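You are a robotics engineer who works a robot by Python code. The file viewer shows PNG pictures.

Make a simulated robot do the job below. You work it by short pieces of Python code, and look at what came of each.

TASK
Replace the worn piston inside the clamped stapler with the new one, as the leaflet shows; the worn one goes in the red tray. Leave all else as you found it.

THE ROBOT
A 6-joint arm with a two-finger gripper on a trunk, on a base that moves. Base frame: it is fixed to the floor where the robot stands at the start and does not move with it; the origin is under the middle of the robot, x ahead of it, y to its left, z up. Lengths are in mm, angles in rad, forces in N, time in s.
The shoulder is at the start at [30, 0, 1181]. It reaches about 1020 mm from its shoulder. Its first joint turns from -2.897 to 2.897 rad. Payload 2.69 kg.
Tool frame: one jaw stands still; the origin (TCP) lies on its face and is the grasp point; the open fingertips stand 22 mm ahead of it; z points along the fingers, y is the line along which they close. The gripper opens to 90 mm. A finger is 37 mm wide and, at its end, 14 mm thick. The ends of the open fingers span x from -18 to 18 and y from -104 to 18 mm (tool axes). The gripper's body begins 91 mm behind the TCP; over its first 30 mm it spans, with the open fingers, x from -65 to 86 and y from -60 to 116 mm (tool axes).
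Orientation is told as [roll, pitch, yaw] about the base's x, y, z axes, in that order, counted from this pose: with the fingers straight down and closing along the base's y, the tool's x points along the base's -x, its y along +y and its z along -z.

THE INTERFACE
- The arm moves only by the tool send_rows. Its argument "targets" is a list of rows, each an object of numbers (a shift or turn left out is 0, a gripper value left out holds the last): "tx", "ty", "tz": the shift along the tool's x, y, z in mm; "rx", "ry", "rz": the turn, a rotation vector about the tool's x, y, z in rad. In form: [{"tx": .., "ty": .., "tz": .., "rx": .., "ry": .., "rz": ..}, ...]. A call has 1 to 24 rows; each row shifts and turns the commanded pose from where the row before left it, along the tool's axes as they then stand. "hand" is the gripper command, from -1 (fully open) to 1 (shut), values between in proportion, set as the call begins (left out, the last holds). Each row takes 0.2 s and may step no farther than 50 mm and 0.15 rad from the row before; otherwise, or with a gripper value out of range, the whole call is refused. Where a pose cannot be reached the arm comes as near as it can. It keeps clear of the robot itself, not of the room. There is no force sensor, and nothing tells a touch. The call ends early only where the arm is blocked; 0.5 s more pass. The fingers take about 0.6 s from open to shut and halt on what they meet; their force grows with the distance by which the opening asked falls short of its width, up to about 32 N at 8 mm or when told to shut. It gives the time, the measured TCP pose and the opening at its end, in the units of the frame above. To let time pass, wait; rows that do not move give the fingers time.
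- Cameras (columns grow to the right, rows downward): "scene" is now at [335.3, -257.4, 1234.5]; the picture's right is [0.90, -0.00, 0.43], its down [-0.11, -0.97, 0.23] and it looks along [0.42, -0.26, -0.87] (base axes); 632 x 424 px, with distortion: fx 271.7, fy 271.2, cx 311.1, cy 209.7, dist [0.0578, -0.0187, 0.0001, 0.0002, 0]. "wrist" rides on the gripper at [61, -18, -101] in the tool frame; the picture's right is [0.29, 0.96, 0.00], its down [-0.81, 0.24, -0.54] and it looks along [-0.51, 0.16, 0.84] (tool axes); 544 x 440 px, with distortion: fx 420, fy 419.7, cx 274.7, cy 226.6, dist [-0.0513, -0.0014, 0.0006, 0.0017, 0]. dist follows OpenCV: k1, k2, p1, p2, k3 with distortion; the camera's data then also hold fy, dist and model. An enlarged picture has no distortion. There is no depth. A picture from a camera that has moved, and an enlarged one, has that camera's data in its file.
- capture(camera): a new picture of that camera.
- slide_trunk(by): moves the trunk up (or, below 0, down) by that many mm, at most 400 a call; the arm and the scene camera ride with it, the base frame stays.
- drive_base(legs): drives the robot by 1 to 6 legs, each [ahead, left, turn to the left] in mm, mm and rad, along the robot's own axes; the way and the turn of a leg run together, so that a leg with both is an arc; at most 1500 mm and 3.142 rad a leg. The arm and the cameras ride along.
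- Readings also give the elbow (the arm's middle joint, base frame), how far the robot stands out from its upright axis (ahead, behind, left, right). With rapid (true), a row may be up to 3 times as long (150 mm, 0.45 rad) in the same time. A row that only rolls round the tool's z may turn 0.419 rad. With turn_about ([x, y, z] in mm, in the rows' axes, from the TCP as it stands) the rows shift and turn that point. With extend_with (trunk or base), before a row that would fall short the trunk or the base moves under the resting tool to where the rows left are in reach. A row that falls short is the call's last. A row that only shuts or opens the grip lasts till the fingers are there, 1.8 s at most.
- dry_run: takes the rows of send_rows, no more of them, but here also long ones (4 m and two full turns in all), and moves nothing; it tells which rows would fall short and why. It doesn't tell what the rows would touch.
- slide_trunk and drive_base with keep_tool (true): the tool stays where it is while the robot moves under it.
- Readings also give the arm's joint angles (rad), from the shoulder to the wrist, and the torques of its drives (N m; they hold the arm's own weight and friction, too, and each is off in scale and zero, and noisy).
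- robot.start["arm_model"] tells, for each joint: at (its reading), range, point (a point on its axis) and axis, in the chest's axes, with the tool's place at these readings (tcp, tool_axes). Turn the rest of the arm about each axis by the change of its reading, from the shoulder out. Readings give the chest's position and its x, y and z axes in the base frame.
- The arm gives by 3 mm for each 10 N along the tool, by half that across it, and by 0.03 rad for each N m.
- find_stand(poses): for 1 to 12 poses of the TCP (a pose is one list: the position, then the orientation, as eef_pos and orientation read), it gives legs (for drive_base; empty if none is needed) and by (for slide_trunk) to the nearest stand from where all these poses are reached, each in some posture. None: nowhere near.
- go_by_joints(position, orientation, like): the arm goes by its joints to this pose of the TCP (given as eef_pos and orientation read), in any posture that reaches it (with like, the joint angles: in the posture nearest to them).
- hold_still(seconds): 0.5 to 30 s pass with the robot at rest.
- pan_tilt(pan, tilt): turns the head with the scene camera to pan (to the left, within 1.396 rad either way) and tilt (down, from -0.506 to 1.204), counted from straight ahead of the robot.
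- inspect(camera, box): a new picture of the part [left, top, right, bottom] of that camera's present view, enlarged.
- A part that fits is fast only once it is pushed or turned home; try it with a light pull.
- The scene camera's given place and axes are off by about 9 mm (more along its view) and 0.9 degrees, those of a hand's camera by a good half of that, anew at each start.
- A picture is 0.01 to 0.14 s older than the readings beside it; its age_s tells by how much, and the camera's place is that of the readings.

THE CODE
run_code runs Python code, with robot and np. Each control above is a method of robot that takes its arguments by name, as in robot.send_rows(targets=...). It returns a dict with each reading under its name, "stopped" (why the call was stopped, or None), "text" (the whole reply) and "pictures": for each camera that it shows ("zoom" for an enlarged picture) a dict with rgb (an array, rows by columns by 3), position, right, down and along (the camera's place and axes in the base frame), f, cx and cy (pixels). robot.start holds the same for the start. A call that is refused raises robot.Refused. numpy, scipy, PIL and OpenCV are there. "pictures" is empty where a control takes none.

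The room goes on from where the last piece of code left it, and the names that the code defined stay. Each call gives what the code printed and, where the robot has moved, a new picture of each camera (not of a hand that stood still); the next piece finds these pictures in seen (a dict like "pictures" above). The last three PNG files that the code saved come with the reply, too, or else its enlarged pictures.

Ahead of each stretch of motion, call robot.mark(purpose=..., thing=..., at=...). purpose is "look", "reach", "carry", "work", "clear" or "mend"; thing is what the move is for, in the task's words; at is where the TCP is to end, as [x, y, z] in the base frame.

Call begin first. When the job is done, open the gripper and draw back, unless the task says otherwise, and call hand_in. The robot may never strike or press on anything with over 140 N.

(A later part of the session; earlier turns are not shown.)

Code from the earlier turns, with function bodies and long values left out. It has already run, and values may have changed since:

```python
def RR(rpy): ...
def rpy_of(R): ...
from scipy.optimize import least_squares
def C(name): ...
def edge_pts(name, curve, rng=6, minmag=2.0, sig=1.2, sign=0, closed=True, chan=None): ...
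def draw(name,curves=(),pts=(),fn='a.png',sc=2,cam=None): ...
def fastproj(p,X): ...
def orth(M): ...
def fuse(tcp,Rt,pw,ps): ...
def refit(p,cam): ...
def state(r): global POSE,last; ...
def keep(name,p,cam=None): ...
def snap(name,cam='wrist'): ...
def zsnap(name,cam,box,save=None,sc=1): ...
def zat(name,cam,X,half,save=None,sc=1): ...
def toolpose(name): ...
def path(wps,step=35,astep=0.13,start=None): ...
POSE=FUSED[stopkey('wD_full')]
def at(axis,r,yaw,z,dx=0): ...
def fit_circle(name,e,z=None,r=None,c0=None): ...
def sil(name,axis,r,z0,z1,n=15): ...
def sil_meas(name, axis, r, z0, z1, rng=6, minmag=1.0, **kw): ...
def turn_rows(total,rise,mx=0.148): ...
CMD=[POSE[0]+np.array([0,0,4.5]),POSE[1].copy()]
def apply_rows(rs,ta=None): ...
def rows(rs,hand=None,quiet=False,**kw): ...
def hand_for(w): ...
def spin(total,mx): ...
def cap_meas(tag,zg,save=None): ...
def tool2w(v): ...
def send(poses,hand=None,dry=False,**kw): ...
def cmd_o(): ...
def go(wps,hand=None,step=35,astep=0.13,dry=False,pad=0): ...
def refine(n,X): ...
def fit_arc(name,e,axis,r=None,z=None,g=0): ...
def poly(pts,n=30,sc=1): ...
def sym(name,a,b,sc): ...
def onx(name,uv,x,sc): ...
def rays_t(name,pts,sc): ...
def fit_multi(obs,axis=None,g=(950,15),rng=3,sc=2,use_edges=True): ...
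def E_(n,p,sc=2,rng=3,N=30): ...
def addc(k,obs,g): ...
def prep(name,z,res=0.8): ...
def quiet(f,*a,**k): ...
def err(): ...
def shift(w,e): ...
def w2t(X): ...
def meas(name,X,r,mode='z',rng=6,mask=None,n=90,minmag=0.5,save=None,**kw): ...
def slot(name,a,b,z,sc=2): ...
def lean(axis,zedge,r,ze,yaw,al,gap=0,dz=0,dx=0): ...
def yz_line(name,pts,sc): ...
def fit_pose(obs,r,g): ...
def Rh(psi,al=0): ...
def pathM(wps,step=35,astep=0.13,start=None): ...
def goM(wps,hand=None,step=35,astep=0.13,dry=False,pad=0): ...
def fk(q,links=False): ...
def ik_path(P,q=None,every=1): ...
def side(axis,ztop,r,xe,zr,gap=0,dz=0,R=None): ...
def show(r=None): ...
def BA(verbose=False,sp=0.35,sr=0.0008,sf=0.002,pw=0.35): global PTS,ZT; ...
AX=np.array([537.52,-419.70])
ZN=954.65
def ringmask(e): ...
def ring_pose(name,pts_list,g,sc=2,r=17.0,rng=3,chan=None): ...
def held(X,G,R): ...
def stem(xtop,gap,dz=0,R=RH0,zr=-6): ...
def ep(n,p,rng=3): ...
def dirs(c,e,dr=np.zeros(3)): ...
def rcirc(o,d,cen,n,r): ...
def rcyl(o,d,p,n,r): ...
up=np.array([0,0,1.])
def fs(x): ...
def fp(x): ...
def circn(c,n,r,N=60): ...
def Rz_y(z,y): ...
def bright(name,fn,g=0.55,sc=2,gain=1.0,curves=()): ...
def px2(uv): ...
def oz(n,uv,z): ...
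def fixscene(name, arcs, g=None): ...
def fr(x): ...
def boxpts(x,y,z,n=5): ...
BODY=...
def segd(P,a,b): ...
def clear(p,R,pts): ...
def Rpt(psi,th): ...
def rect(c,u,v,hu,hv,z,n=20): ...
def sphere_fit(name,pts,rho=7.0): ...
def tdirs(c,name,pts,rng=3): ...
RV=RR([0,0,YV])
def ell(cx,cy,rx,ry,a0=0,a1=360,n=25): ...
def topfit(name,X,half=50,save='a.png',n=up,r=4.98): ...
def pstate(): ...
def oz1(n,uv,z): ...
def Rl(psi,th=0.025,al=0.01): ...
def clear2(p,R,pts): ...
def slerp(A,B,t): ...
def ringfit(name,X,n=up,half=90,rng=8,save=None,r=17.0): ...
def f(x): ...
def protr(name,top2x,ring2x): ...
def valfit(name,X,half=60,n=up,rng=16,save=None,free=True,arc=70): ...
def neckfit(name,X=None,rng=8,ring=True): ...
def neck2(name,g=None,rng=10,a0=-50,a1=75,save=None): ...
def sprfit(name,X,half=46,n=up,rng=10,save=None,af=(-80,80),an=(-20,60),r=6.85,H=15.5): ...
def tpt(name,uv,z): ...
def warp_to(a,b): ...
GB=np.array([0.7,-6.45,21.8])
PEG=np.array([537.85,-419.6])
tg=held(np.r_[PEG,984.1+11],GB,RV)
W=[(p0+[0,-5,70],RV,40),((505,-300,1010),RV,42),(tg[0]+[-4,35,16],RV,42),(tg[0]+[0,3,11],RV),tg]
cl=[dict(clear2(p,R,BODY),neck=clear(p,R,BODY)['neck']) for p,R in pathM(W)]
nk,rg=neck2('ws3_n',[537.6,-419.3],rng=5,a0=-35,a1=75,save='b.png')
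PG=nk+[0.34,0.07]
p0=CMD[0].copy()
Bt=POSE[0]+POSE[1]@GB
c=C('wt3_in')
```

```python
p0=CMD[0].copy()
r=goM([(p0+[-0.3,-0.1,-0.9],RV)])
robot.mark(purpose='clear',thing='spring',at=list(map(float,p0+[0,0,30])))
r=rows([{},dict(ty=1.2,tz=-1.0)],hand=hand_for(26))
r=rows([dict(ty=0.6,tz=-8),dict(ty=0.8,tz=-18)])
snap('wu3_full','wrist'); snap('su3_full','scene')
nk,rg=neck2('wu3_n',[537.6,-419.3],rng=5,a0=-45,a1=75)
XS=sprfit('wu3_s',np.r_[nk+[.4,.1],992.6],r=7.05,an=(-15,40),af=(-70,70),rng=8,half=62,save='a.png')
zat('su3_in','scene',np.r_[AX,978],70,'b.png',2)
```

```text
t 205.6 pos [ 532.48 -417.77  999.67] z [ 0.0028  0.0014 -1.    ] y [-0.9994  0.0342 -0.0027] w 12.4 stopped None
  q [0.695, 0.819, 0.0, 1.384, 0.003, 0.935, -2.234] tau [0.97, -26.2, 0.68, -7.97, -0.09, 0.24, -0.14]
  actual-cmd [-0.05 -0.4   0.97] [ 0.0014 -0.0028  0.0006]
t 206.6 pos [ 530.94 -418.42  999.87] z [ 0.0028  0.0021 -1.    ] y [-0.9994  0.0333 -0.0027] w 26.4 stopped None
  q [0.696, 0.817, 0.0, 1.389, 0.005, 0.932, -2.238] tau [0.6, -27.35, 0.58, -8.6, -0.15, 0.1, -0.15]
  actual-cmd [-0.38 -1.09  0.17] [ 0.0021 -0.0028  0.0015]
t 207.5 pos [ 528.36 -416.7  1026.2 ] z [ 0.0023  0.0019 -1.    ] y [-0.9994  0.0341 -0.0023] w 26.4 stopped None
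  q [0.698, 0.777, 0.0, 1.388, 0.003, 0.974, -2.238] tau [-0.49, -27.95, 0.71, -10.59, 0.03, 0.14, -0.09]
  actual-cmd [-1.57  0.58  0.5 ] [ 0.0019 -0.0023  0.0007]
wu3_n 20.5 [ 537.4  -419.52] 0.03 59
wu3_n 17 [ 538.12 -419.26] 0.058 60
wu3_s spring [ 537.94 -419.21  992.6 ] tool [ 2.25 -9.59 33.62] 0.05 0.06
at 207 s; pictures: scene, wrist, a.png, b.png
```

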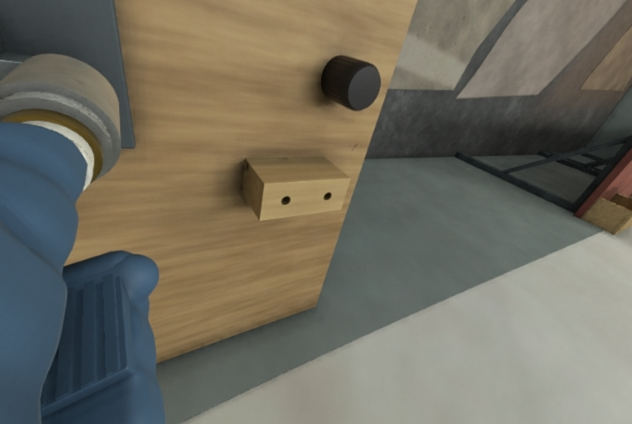

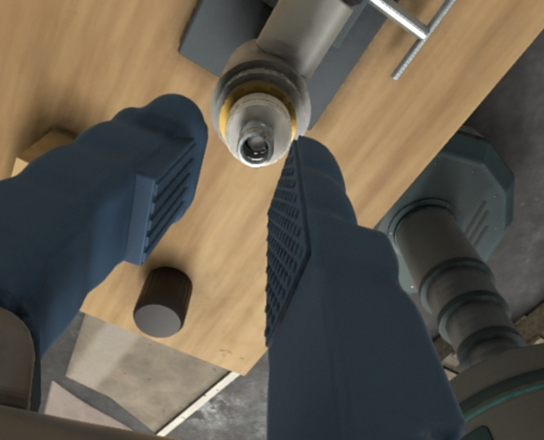

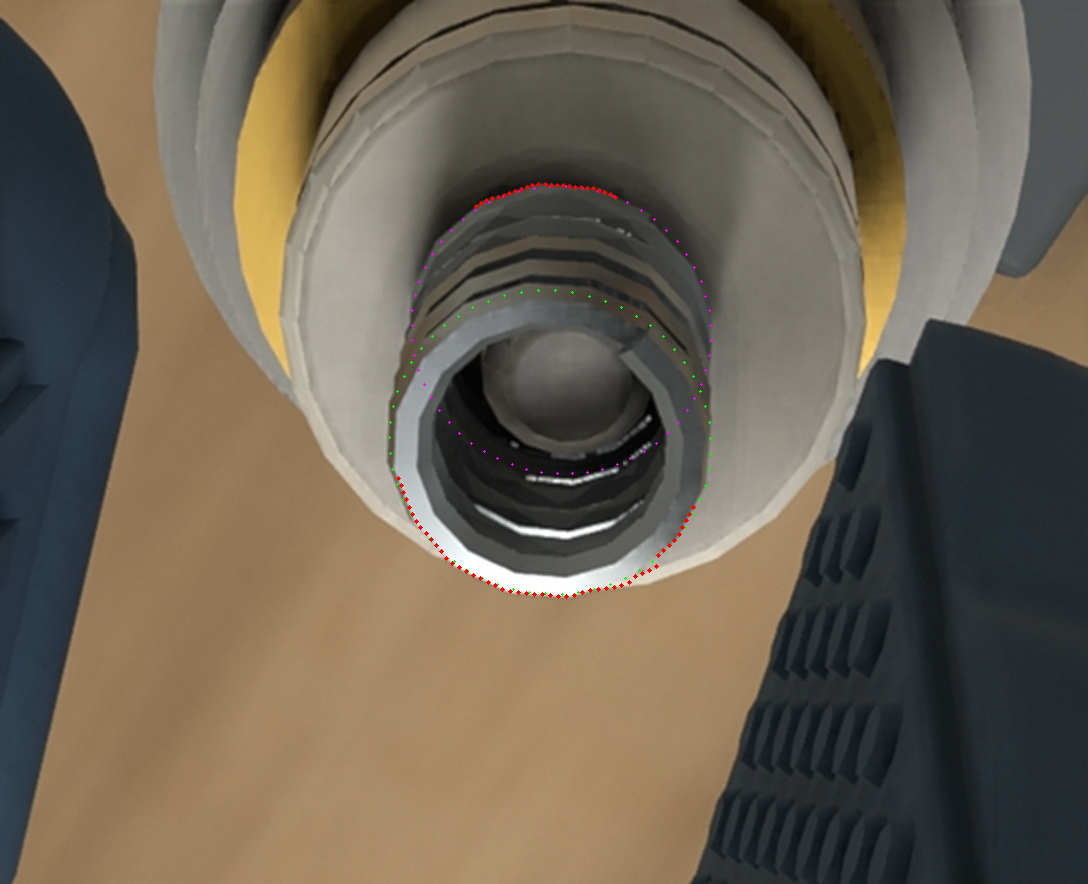

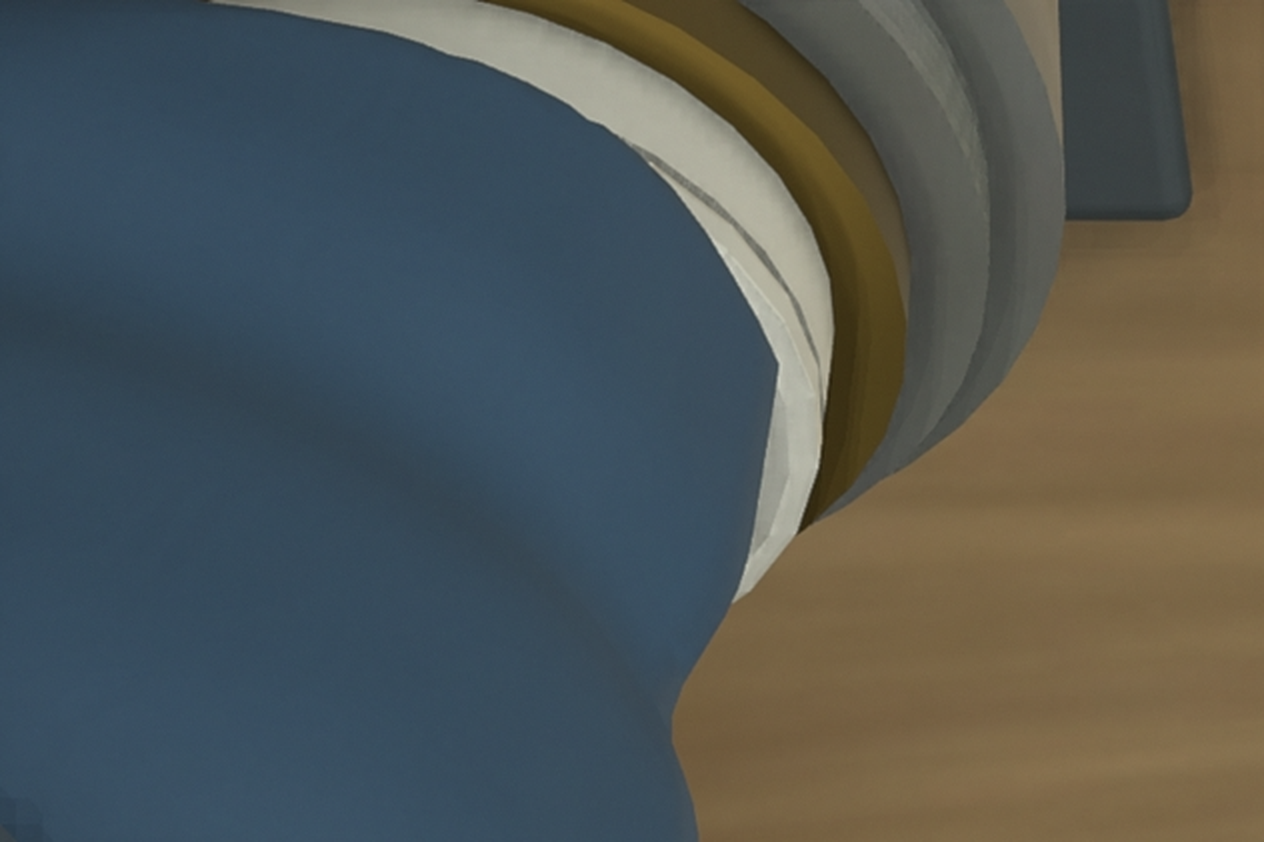

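```python
PC=np.r_[579.7,-170.7,856.3]
def capfit(name,X,half=46,rng=10,save=None,n=up,arc=(-180,180)):
    zat(name,'wrist',X,half); c=C(name); o=c['position']; t,R=toolpose(name); x=np.array(X,float)
    v=(o-x); v-=n*(v@n); v/=np.linalg.norm(v); w=np.cross(n,v); a=np.radians(np.linspace(*arc,120)); U=np.outer(np.cos(a),v)+np.outer(np.sin(a),w)
    for k,rg in enumerate((rng,3)):
        e=edge_pts(name,fastproj(c,x+21.87*U),rng=rg,closed=False,minmag=.5); d=dirs(c,e)
        s=least_squares(lambda y:rcirc(o,d,y,n,21.87),x,loss='cauchy',f_scale=.2 if k==0 else .06); x=s.x
    print(name,'cap',x.round(2),'tool',(R.T@(x-t)).round(2),np.median(np.abs(s.fun)).round(3),len(e))
    if save: draw(name,[fastproj(c,circn(x,n,21.87))],pts=e,fn=save)
    return x
PC2=capfit('wu3_c',PC,save='a.png')
for n in ['wE_cap','wF_cap','wG_cap','wH_cap','wI_cap','wJ_cap','wK_cap','wL_cap','wM_cap','wN_cap','wO_cap','wP_cap','wQ_cap','wR_cap','wS_cap','wT2_cap','wV_cap','wW_cap']:
    t,R=toolpose(n); print(n,t.round(1),np.round(rpy_of(R),3))
```

```text
wu3_c cap [ 579.23 -173.26  856.13] tool [-244.69  -42.16  170.66] 0.019 120
wE_cap [ 527.4 -445.9  992.7] [-0.002  0.001  2.787]
wF_cap [ 528.1 -442.6  990.2] [ 0.007 -0.002  2.78 ]
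wG_cap [ 553.2 -401.   990.8] [ 0.004 -0.002 -0.697]
wH_cap [ 516.9 -432.7  992. ] [ 0.005 -0.003  2.15 ]
wI_cap [ 516.9 -432.7  992. ] [ 0.005 -0.003  2.15 ]
wJ_cap [ 513.5 -435.4  992.8] [0.005 0.005 2.15 ]
wK_cap [ 527.3 -446.   992.8] [ 0.003 -0.003  2.727]
wL_cap [ 527.7 -442.   991.9] [ 0.004 -0.002  2.73 ]
wM_cap [ 553.  -400.3  992.8] [ 0.002 -0.003 -0.699]
wN_cap [ 517.5 -433.7  993.4] [0.002 0.    2.166]
wO_cap [ 526.3 -445.4  993.3] [-0.001  0.     2.749]
wP_cap [ 553.1 -400.7  995.2] [ 0.    -0.004 -0.674]
wQ_cap [ 516.9 -433.6  995.6] [ 0.004 -0.002  2.166]
wR_cap [ 526.2 -446.2  996. ] [ 0.003 -0.001  2.749]
wS_cap [ 552.  -400.2 1001.2] [-0.003  0.001 -0.686]
wT2_cap [ 553.2 -400.3 1072.3] [-0.004  0.002 -0.685]
wV_cap [ 582.4 -140.8  846.1] [-0.004  0.001 -0.303]
wW_cap [ 583.3 -135.8  904.9] [-0.005  0.003 -0.303]
at 207 s; pictures: a.png
```

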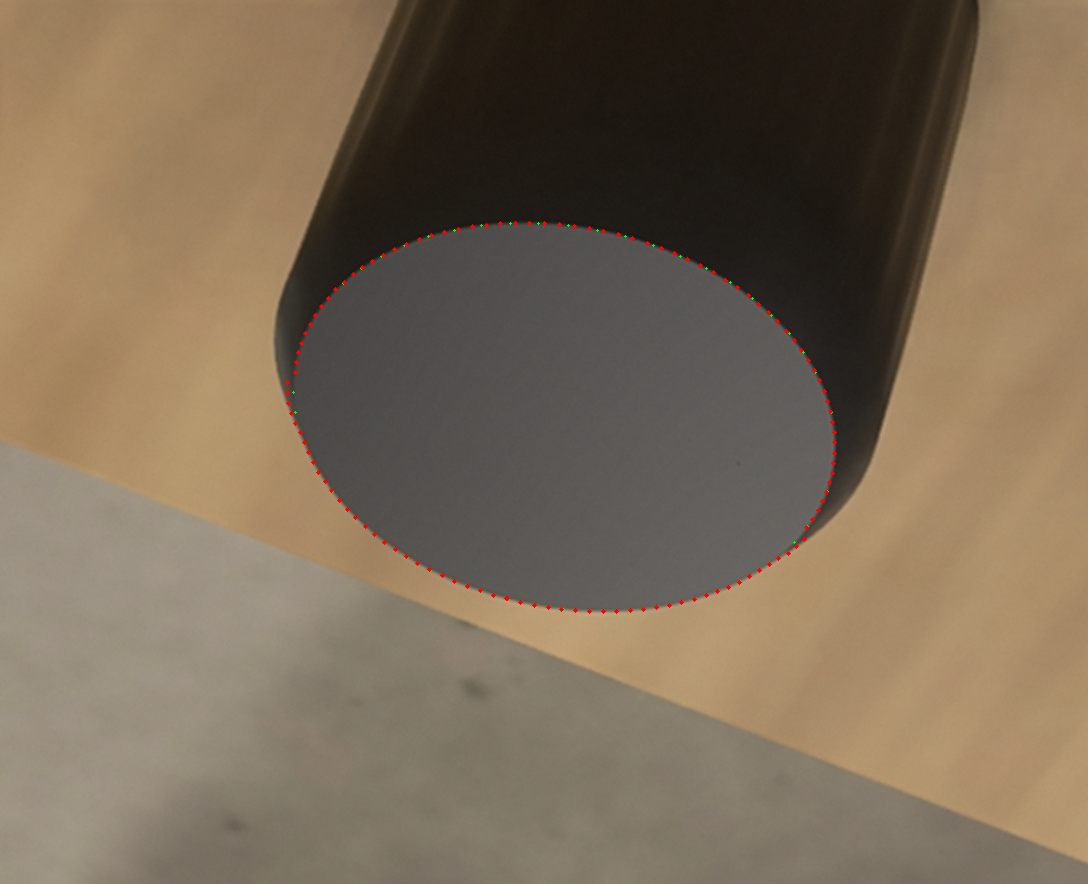

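```python
YC=2.15; RC=RR([0,0,YC]); PC2=np.r_[579.4,-172,856.2]
preC=held(PC2,[0,-29.5,32],RC); p0=CMD[0].copy()
robot.mark(purpose='reach',thing='screw cap',at=list(map(float,held(PC2,[0,-24.6,-10.2],RC)[0])))
W=[((532,-370,1030),slerp(RV,RC,.15),45),((551,-215,960),slerp(RV,RC,.85),45),(preC[0]+[0,-3,28],RC,40),preC]
cl=[dict(clear2(p,R,BODY),neck=clear(p,R,BODY)['neck']) for p,R in pathM(W)]; print({k:min(a[k] for a in cl) for k in cl[0]}); ik_path(pathM(W),every=5)
r=goM(W,hand=hand_for(65))
PC3=capfit('wv3_c',PC2,110,rng=14,save='a.png')
```

```text
{'handle': 65, 'table': 65, 'cap': 2, 'spr': 60, 'stem': 34, 'block': 80, 'neck': 43}
0 [ 531. -394. 1028.] [ 0.67  0.75  1.43  0.    0.96 -2.25] res 0.0 wrist [ 531. -394. 1266.]
5 [ 551. -215.  960.] [ 0.39  0.71  1.75 -0.    0.68 -2.45] res 0.0 wrist [ 551. -215. 1198.]
8 [ 555. -188.  888.] [ 0.34  0.83  1.76 -0.    0.55 -2.49] res 0.0 wrist [ 555. -188. 1126.]
t 209.8 pos [ 554.77 -189.02  887.78] z [-0.0013  0.0017 -1.    ] y [-0.8371 -0.5471  0.0001] w 64.5 stopped None
  q [0.347, 0.826, 0.0, 1.77, 0.002, 0.545, -2.498] tau [0.32, -26.54, 0.59, -7.23, 0.12, -0.01, -0.15]
  actual-cmd [ 0.06 -0.87 -0.42] [ 0.0017  0.0013 -0.0003]
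wv3_c cap [ 579.41 -170.96  855.47] tool [ -1.57 -30.51  32.31] 0.036 120
at 210 s; pictures: scene, wrist, a.png
```

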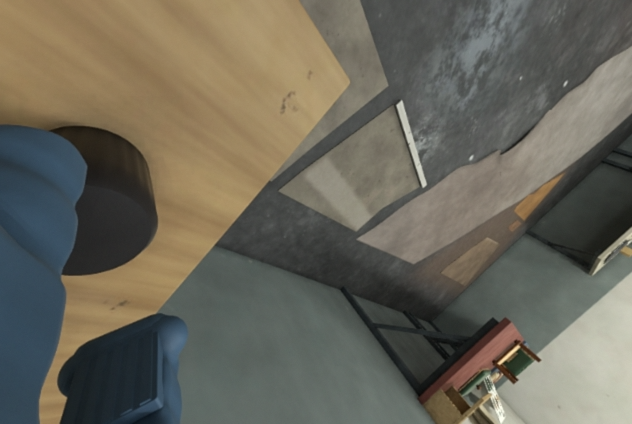

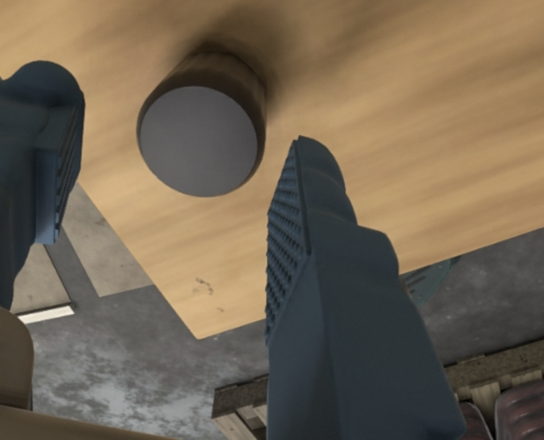

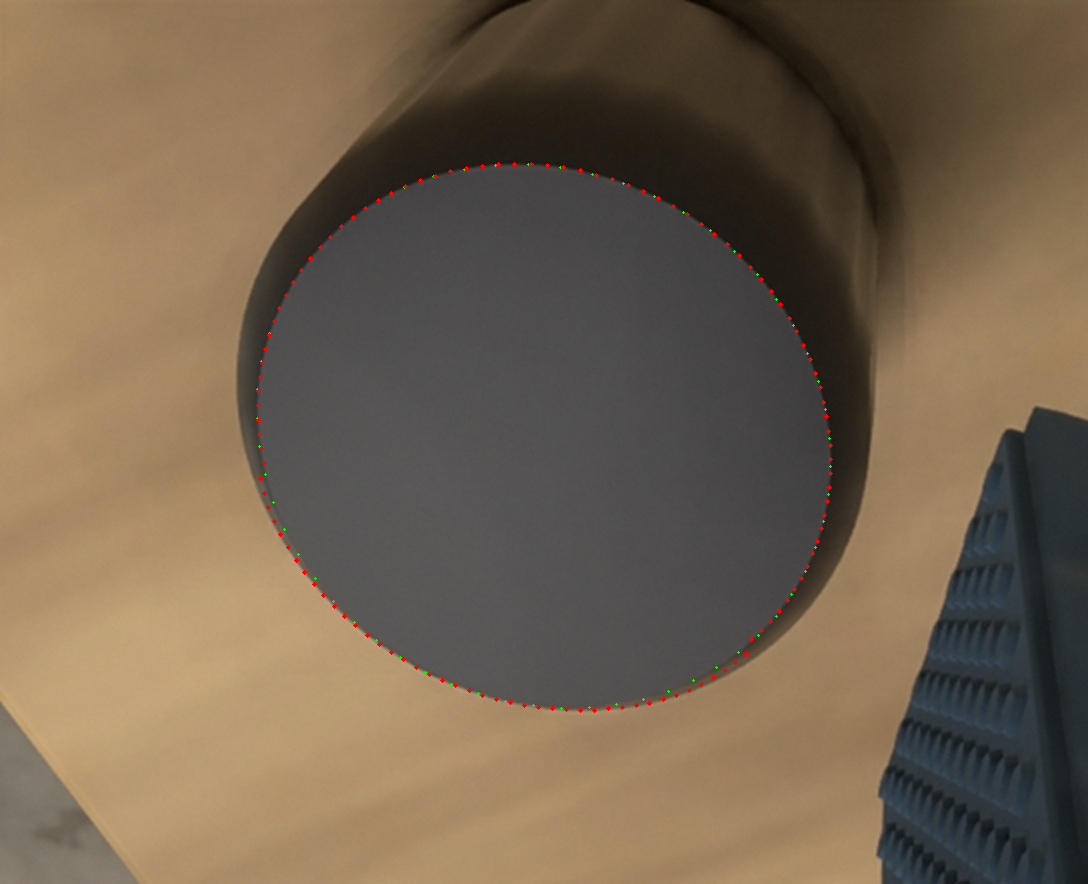

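```python
PC3=np.r_[PC3[:2],855.9]
g=held(PC3,[-0.2,-26.3,-10.2],RC); e=err()*[.5,.7,0]
r=goM([(g[0]-e+RC[:,1]*2.0+[0,0,25],RC),(g[0]-e+RC[:,1]*1.2+[0,0,8],RC),(g[0]-e,RC)])
PC4=capfit('ww3_c',PC3,140,rng=10,save='a.png',arc=(-100,100))
```

```text
t 210.7 pos [ 556.54 -184.57  846.01] z [-0.0003  0.0015 -1.    ] y [-0.8376 -0.5463 -0.0006] w 64.5 stopped None
  q [0.339, 0.909, 0.0, 1.747, 0.003, 0.483, -2.491] tau [0.12, -27.16, 0.74, -6.7, 0.06, -0.04, -0.14]
  actual-cmd [-0.94  0.34  0.31] [ 0.0015  0.0003 -0.0013]
ww3_c cap [ 578.96 -170.97  855.08] tool [  0.85 -26.21  -9.05] 0.006 120
at 211 s; pictures: scene, wrist, a.png
```

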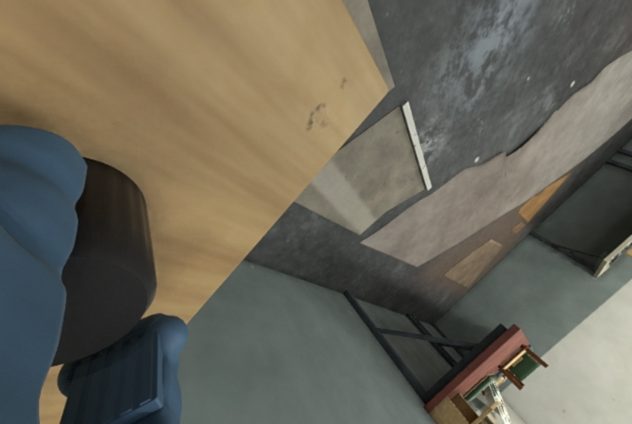

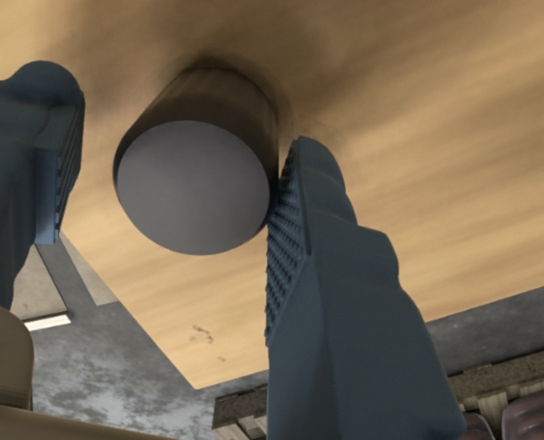

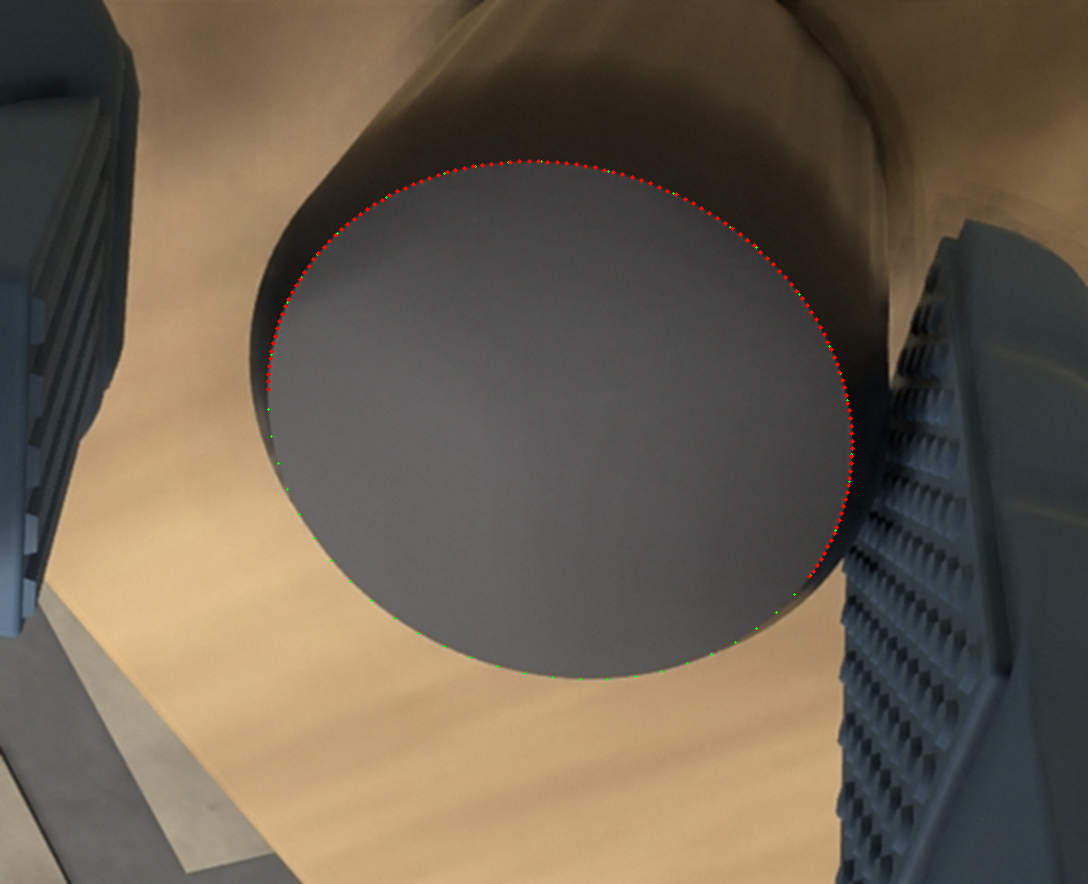

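```python
r=rows([dict(tx=0.5,ty=-0.7,tz=0.8)])
r=rows([{}],hand=1.0)
PC5=capfit('wx3_c',POSE[0]+POSE[1]@[0.3,-24.5,-9.9],140,rng=10,save='a.png',arc=(-70,70),n=-POSE[1][:,2])
def capfit0(name,X,rng=6,arc=(-75,75)):
    c=C(name); o=c['position']; t,R=toolpose(name); x=np.array(X,float); n=up
    v=(o-x); v-=n*(v@n); v/=np.linalg.norm(v); w=np.cross(n,v); a=np.radians(np.linspace(*arc,120)); U=np.outer(np.cos(a),v)+np.outer(np.sin(a),w)
    for k,rg in enumerate((rng,2.5)):
        e=edge_pts(name,fastproj(c,x+21.87*U),rng=rg,closed=False,minmag=.5); d=dirs(c,e)
        s=least_squares(lambda y:rcirc(o,d,y,n,21.87),x,loss='cauchy',f_scale=.2 if k==0 else .06); x=s.x
    print(name,'cap',x.round(2),'tool',(R.T@(x-t)).round(2),np.median(np.abs(s.fun)).round(3),len(e)); return x
for n,z in [('wE_cap',1000.4),('wF_cap',1000.4),('wG_cap',1001.2),('wH_cap',1002),('wJ_cap',1002),('wN_cap',1003.5),('wQ_cap',1005),('wR_cap',1005)]: capfit0(n,np.r_[AX,z],arc=(-100,100) if n in('wE_cap','wJ_cap','wR_cap') else (-70,70))
```

```text
t 211.2 pos [ 558.97 -184.77  845.55] z [ 0.0002  0.0014 -1.    ] y [-0.8375 -0.5464 -0.0009] w 64.5 stopped None
  q [0.337, 0.913, 0.0, 1.74, 0.003, 0.485, -2.489] tau [-0.48, -26.65, 0.67, -6.95, -0.08, 0.13, -0.1]
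  actual-cmd [0.63 0.18 0.65] [ 0.0014 -0.0002 -0.0011]
t 212.5 pos [ 558.   -185.18  844.99] z [-0.002   0.0029 -1.    ] y [-0.8375 -0.5465  0.0001] w 47.9 stopped None
  q [0.339, 0.913, 0.0, 1.74, 0.005, 0.489, -2.492] tau [-0.59, -26.77, 0.59, -6.38, -0.06, -0.03, -0.08]
  actual-cmd [-0.34 -0.23  0.09] [ 0.0029  0.002  -0.001 ]
wx3_c cap [ 578.06 -171.82  854.66] tool [ -0.26 -24.09  -9.68] 0.006 120
wE_cap cap [ 537.58 -419.4  1000.81] tool [  0.37 -28.39  -8.08] 0.019 114
wF_cap cap [ 536.87 -419.95 1000.12] tool [  0.15 -24.24 -10.13] 0.022 116
wG_cap cap [ 537.39 -419.49 1001.21] tool [  0.25 -24.28 -10.46] 0.01 104
wH_cap cap [ 537.43 -419.69 1002.19] tool [  0.26 -24.24 -10.28] 0.008 120
wJ_cap cap [ 537.39 -419.41 1001.99] tool [ -0.24 -28.64  -9.32] 0.007 120
wN_cap cap [ 537.66 -419.85 1003.49] tool [ -0.17 -24.38 -10.16] 0.008 120
wQ_cap cap [ 537.48 -420.41 1005.57] tool [  0.6  -24.35 -10.04] 0.01 120
wR_cap cap [ 537.77 -419.93 1005.48] tool [  0.63 -28.66  -9.6 ] 0.025 117
at 213 s; pictures: scene, wrist, a.png
```

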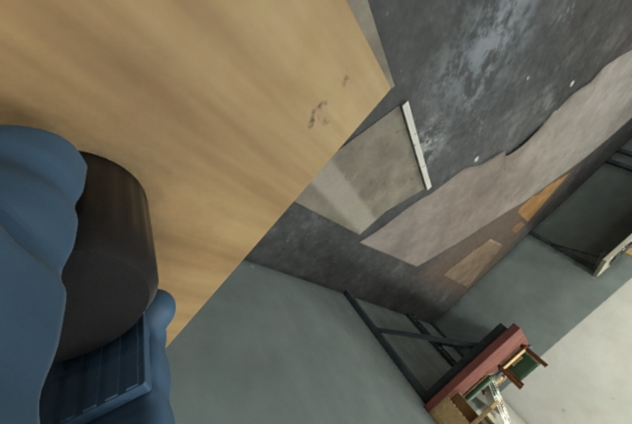

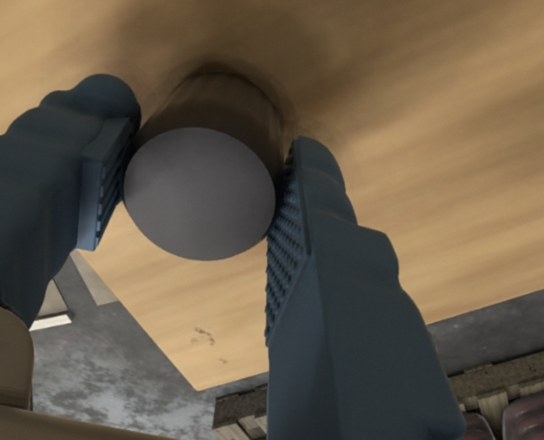

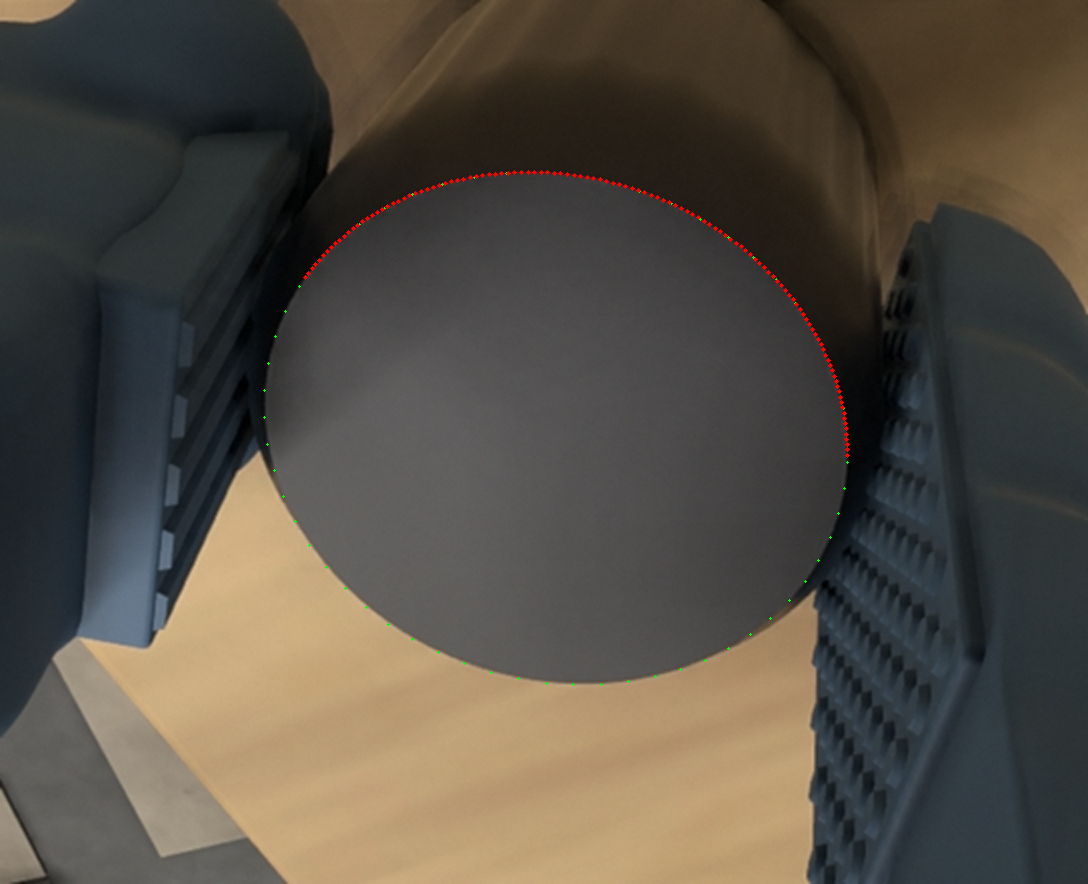

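```python
GC=np.array([-0.26,-24.1,-9.7]); p0=CMD[0].copy()
robot.mark(purpose='carry',thing='screw cap',at=list(map(float,held(np.r_[AX,1006],GC,RC)[0])))
tg=held(np.r_[AX,987+55.5],GC,RC)
W=[(p0+[0,0,15],RC),(p0+[-2,-8,90],RC,40),((538,-300,1052),RC,42),(tg[0]+[3,40,32],RC,42),(tg[0]+[0,3,26],RC),tg]
r=goM(W)
PC6=capfit('wy3_c',POSE[0]+POSE[1]@GC,140,rng=5,arc=(-70,70),n=-POSE[1][:,2])
zat('wy3_in','wrist',np.r_[AX,968]+POSE[1][:,0]*10,95); c=C('wy3_in'); Bt=POSE[0]+POSE[1]@(GC+[0,0,55.5]); print(Bt)
bright('wy3_in','a.png',g=.7,curves=[fastproj(c,circn(np.r_[AX,ZN],up,20.5)),fastproj(c,circn(np.r_[AX,944.8],up,24)),fastproj(c,circn(Bt,up,25))])
zat('sy3_in','scene',np.r_[AX,975],100); bright('sy3_in','b.png',g=.7)
```

```text
t 215.6 pos [ 515.18 -434.12 1032.36] z [ 0.0027  0.0012 -1.    ] y [-0.8375 -0.5464 -0.0029] w 47.9 stopped None
  q [0.731, 0.77, 0.0, 1.381, 0.003, 0.986, -2.882] tau [-0.56, -28.58, 0.54, -10.12, -0.02, -0.02, -0.09]
  actual-cmd [-2.31 -1.01 -0.44] [ 0.0012 -0.0027 -0.0012]
wy3_c cap [ 535.21 -420.76 1042.07] tool [ -0.24 -24.1   -9.64] 0.006 120
[ 535.3502 -420.6787  986.6281]
at 216 s; pictures: scene, wrist, a.png, b.png
```

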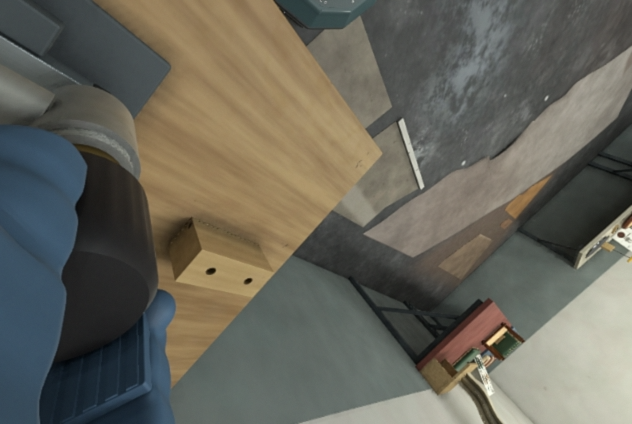

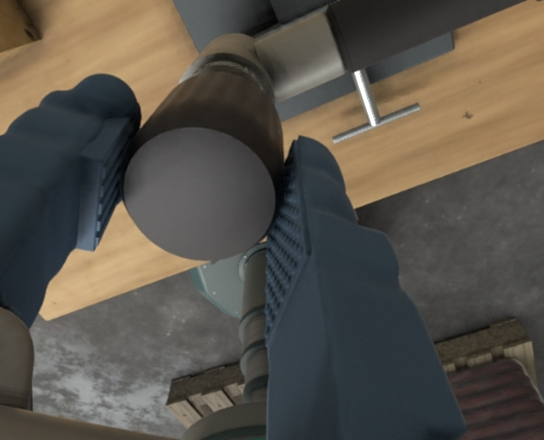

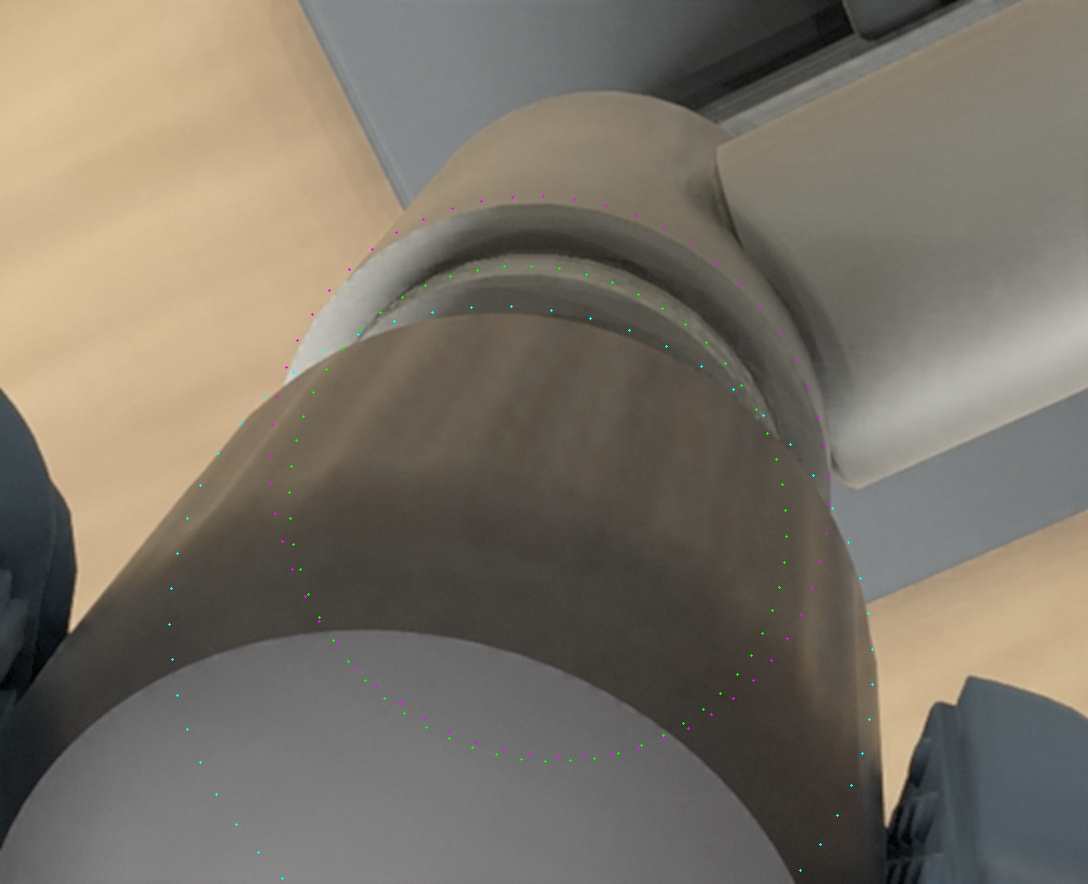

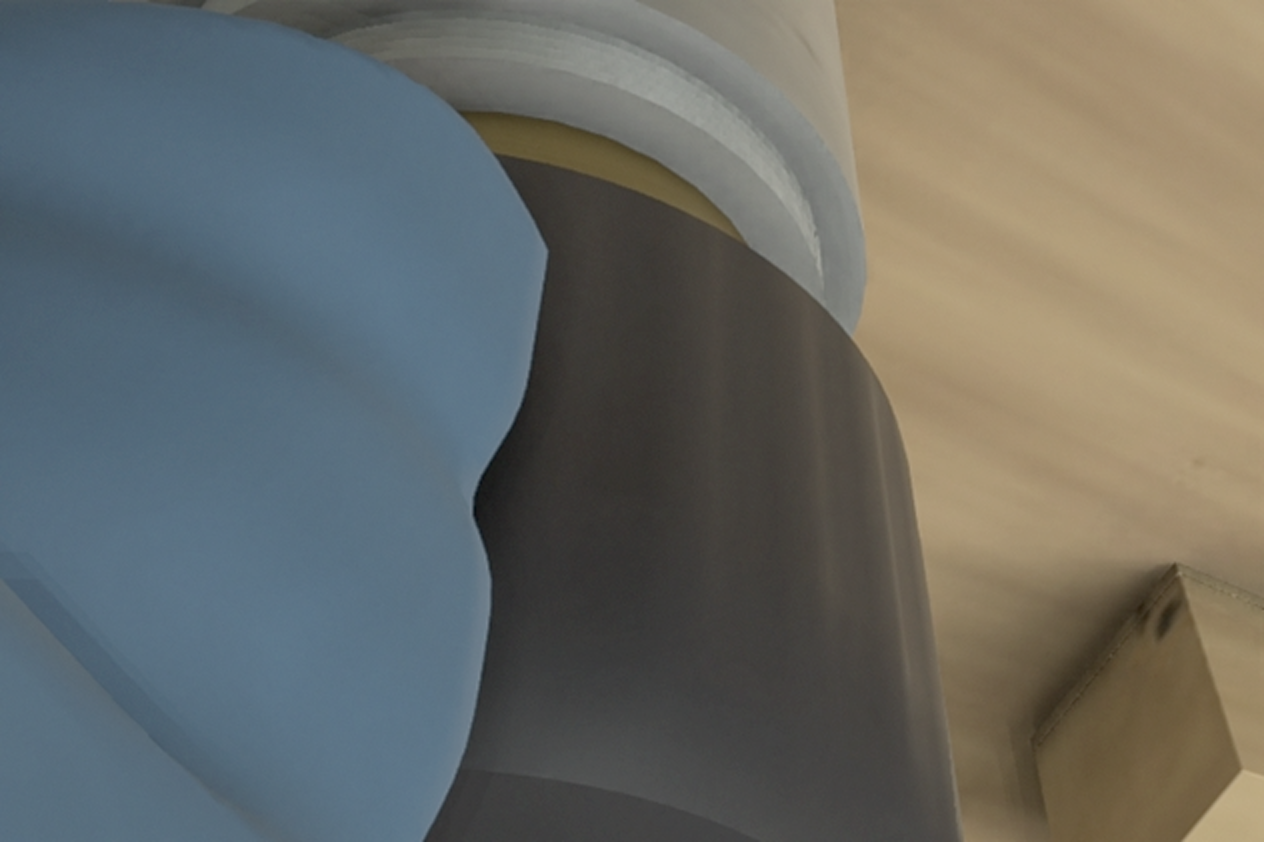

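```python
def arcfit(name,X,r,arc,rng=6,n=up,minmag=.6):
    c=C(name); o=c['position']; x=np.array(X,float)
    v=(o-x); v-=n*(v@n); v/=np.linalg.norm(v); w=np.cross(n,v); a=np.radians(np.linspace(*arc,60)); U=np.outer(np.cos(a),v)-np.outer(np.sin(a),w)
    for rg in (rng,2.5):
        e=edge_pts(name,fastproj(c,x+r*U),rng=rg,closed=False,minmag=minmag); d=dirs(c,e)
        s=least_squares(lambda y:rcirc(o,d,np.r_[y,X[2]],n,r),x[:2],loss='cauchy',f_scale=.08); x=np.r_[s.x,X[2]]
    print(name,r,x.round(2),np.median(np.abs(s.fun)).round(3),len(e)); return x,e
SH,e1=arcfit('wy3_in',np.r_[AX+[0.1,.5],944.8],24,(-65,45)); NKc,e2=arcfit('wy3_in',np.r_[AX+[0.1,.5],ZN],20.5,(-35,45),rng=3)
CB,e3=arcfit('wy3_in',Bt+[0.1,.4,0],25,(-55,70))
draw('wy3_in',pts=np.vstack([e1,e2,e3]),fn='a.png')
# the same rim fit on a picture of the cap still on its thread
for n,z in (('wQ_cap',1005.57-55.5),('wH_cap',1002.19-55.5)): arcfit(n,np.r_[AX,z],25,(-55,55))
```

```text
wy3_in 24 [ 537.03 -419.41  944.8 ] 0.025 60
wy3_in 20.5 [ 536.95 -419.36  954.65] 0.028 60
wy3_in 25 [ 535.03 -420.34  986.63] 0.026 60
wQ_cap 25 [ 537.18 -419.91  950.07] 0.103 60
wH_cap 25 [ 537.03 -419.13  946.69] 0.019 60
at 216 s; pictures: a.png
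```

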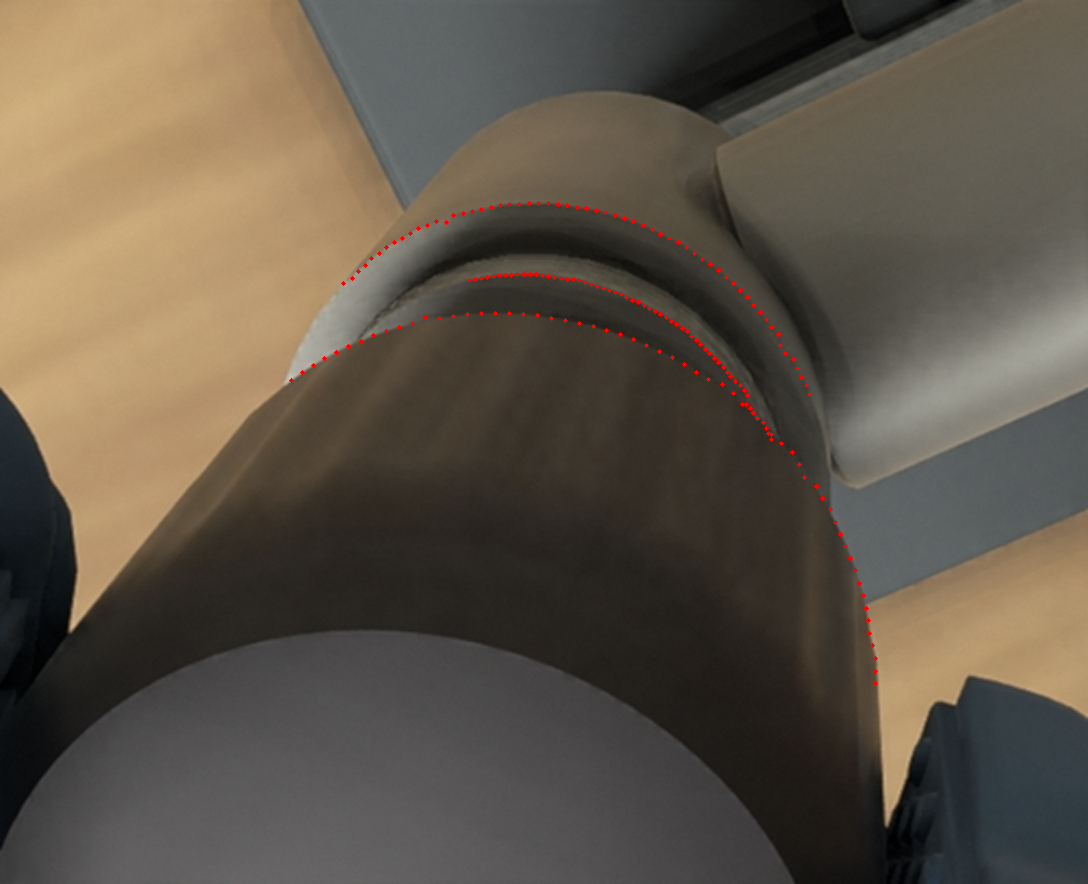

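```python
p0=CMD[0].copy()
r=goM([(p0+[1.3,0.8,-8],RC),(p0+[1.3,0.8,-28.5],RC,12)])
Bt=POSE[0]+POSE[1]@(GC+[0,0,55.5]); print(Bt)
zat('wz3_in','wrist',np.r_[AX,952]+POSE[1][:,0]*10,85)
SH,e1=arcfit('wz3_in',np.r_[537.1,-419.4,944.8],24,(-40,40),rng=5); CB,e3=arcfit('wz3_in',Bt+[-.3,.4,0],25,(-55,60),rng=3)
draw('wz3_in',pts=np.vstack([e1,e3]),fn='a.png')
zat('sz3_in','scene',np.r_[AX,955],90); bright('sz3_in','b.png',g=.7)
```

```text
t 216.6 pos [ 518.32 -431.43 1004.89] z [ 0.0038  0.0005 -1.    ] y [-0.8377 -0.5462 -0.0034] w 47.9 stopped None
  q [0.726, 0.806, 0.0, 1.393, 0.003, 0.937, -2.876] tau [-0.38, -29.03, 0.71, -9.79, 0.01, -0.02, -0.12]
  actual-cmd [-0.48  0.88  0.59] [ 0.0005 -0.0038 -0.0014]
[ 538.5353 -418.0249  959.1726]
wz3_in 24 [ 537.42 -418.87  944.8 ] 0.019 60
wz3_in 25 [ 538.21 -417.67  959.17] 0.018 60
at 217 s; pictures: scene, wrist, a.png, b.png
```

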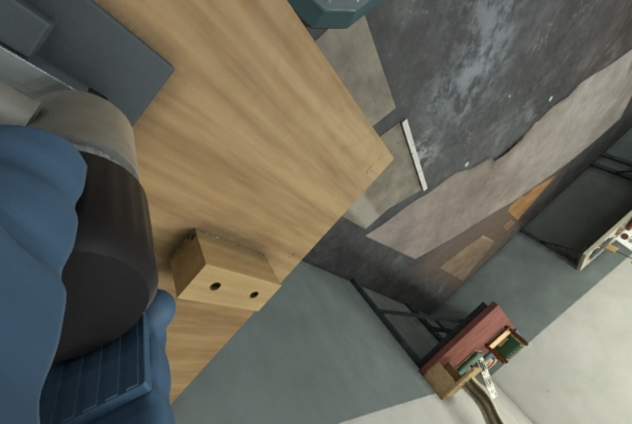

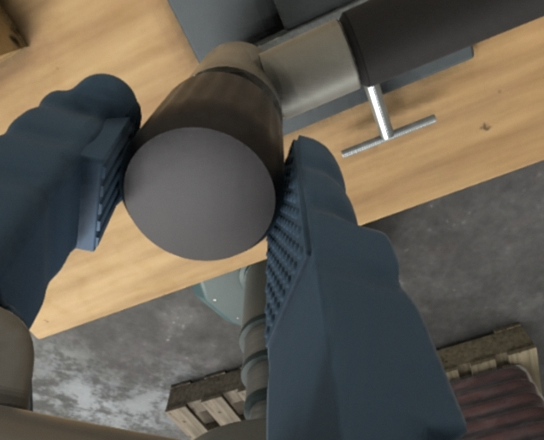

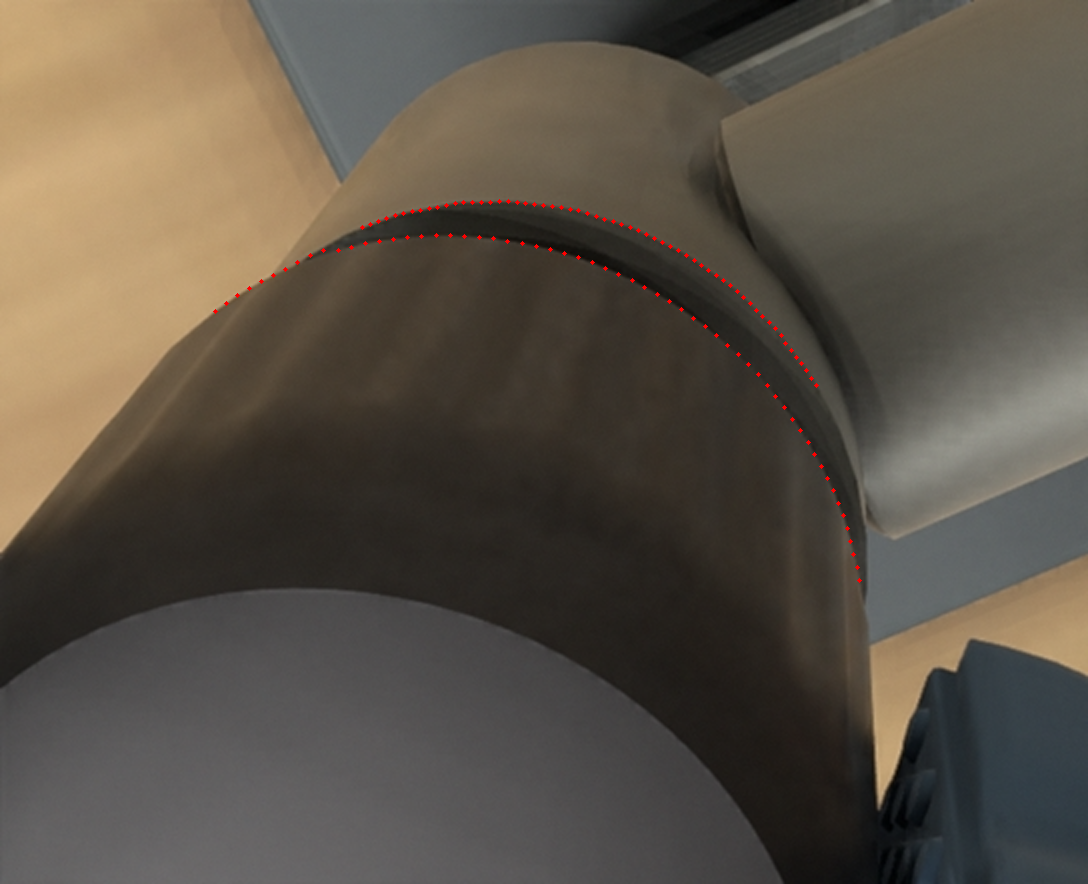

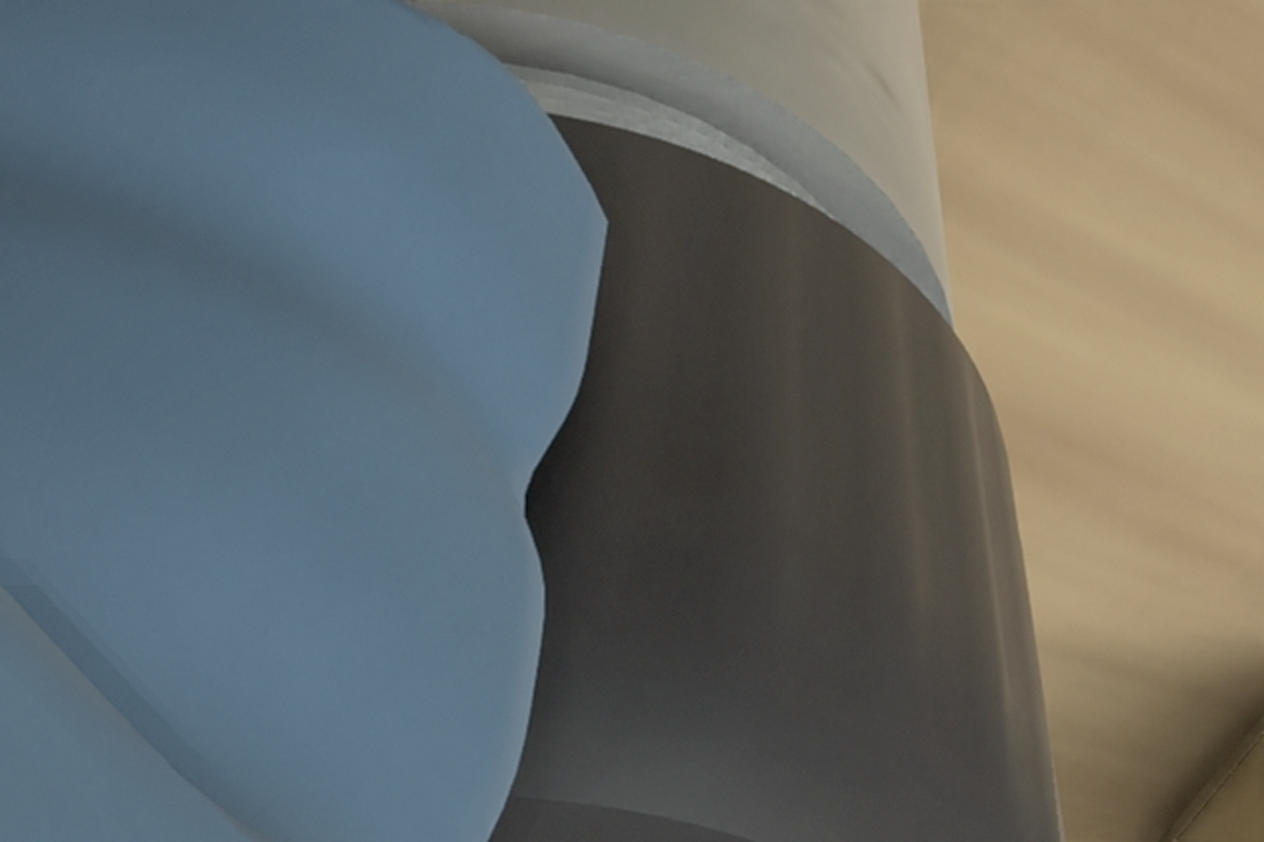

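```python
p0=CMD[0].copy()
robot.mark(purpose='work',thing='screw cap',at=list(map(float,held(np.r_[AX,1000.4],GC,RC)[0])))
r=goM([(p0+[-0.5,-0.6,-2.5],RC),(p0+[-0.5,-0.6,-5.5],RC),(p0+[-0.5,-0.6,-8.5],RC)])
print('cap top',POSE[0]+POSE[1]@GC)
X=capfit('wa4_c',POSE[0]+POSE[1]@GC,140,rng=5,arc=(-70,70))
zat('sa4_in','scene',np.r_[AX,950],90); bright('sa4_in','b.png',g=.7)
```

```text
t 217.4 pos [ 517.75 -432.83  997.26] z [ 0.0016  0.0021 -1.    ] y [-0.8373 -0.5467 -0.0025] w 47.9 stopped None
  q [0.728, 0.82, 0.0, 1.389, 0.002, 0.929, -2.878] tau [-0.29, -27.57, 0.66, -10.41, 0.21, -0.39, -0.12]
  actual-cmd [-0.54  0.08  1.46] [ 0.0021 -0.0016 -0.0007]
cap top [ 537.7705 -419.4559 1007.0212]
wa4_c cap [ 537.78 -419.49 1006.85] tool [ -0.23 -24.09  -9.53] 0.007 120
at 217 s; pictures: scene, wrist, b.png
```

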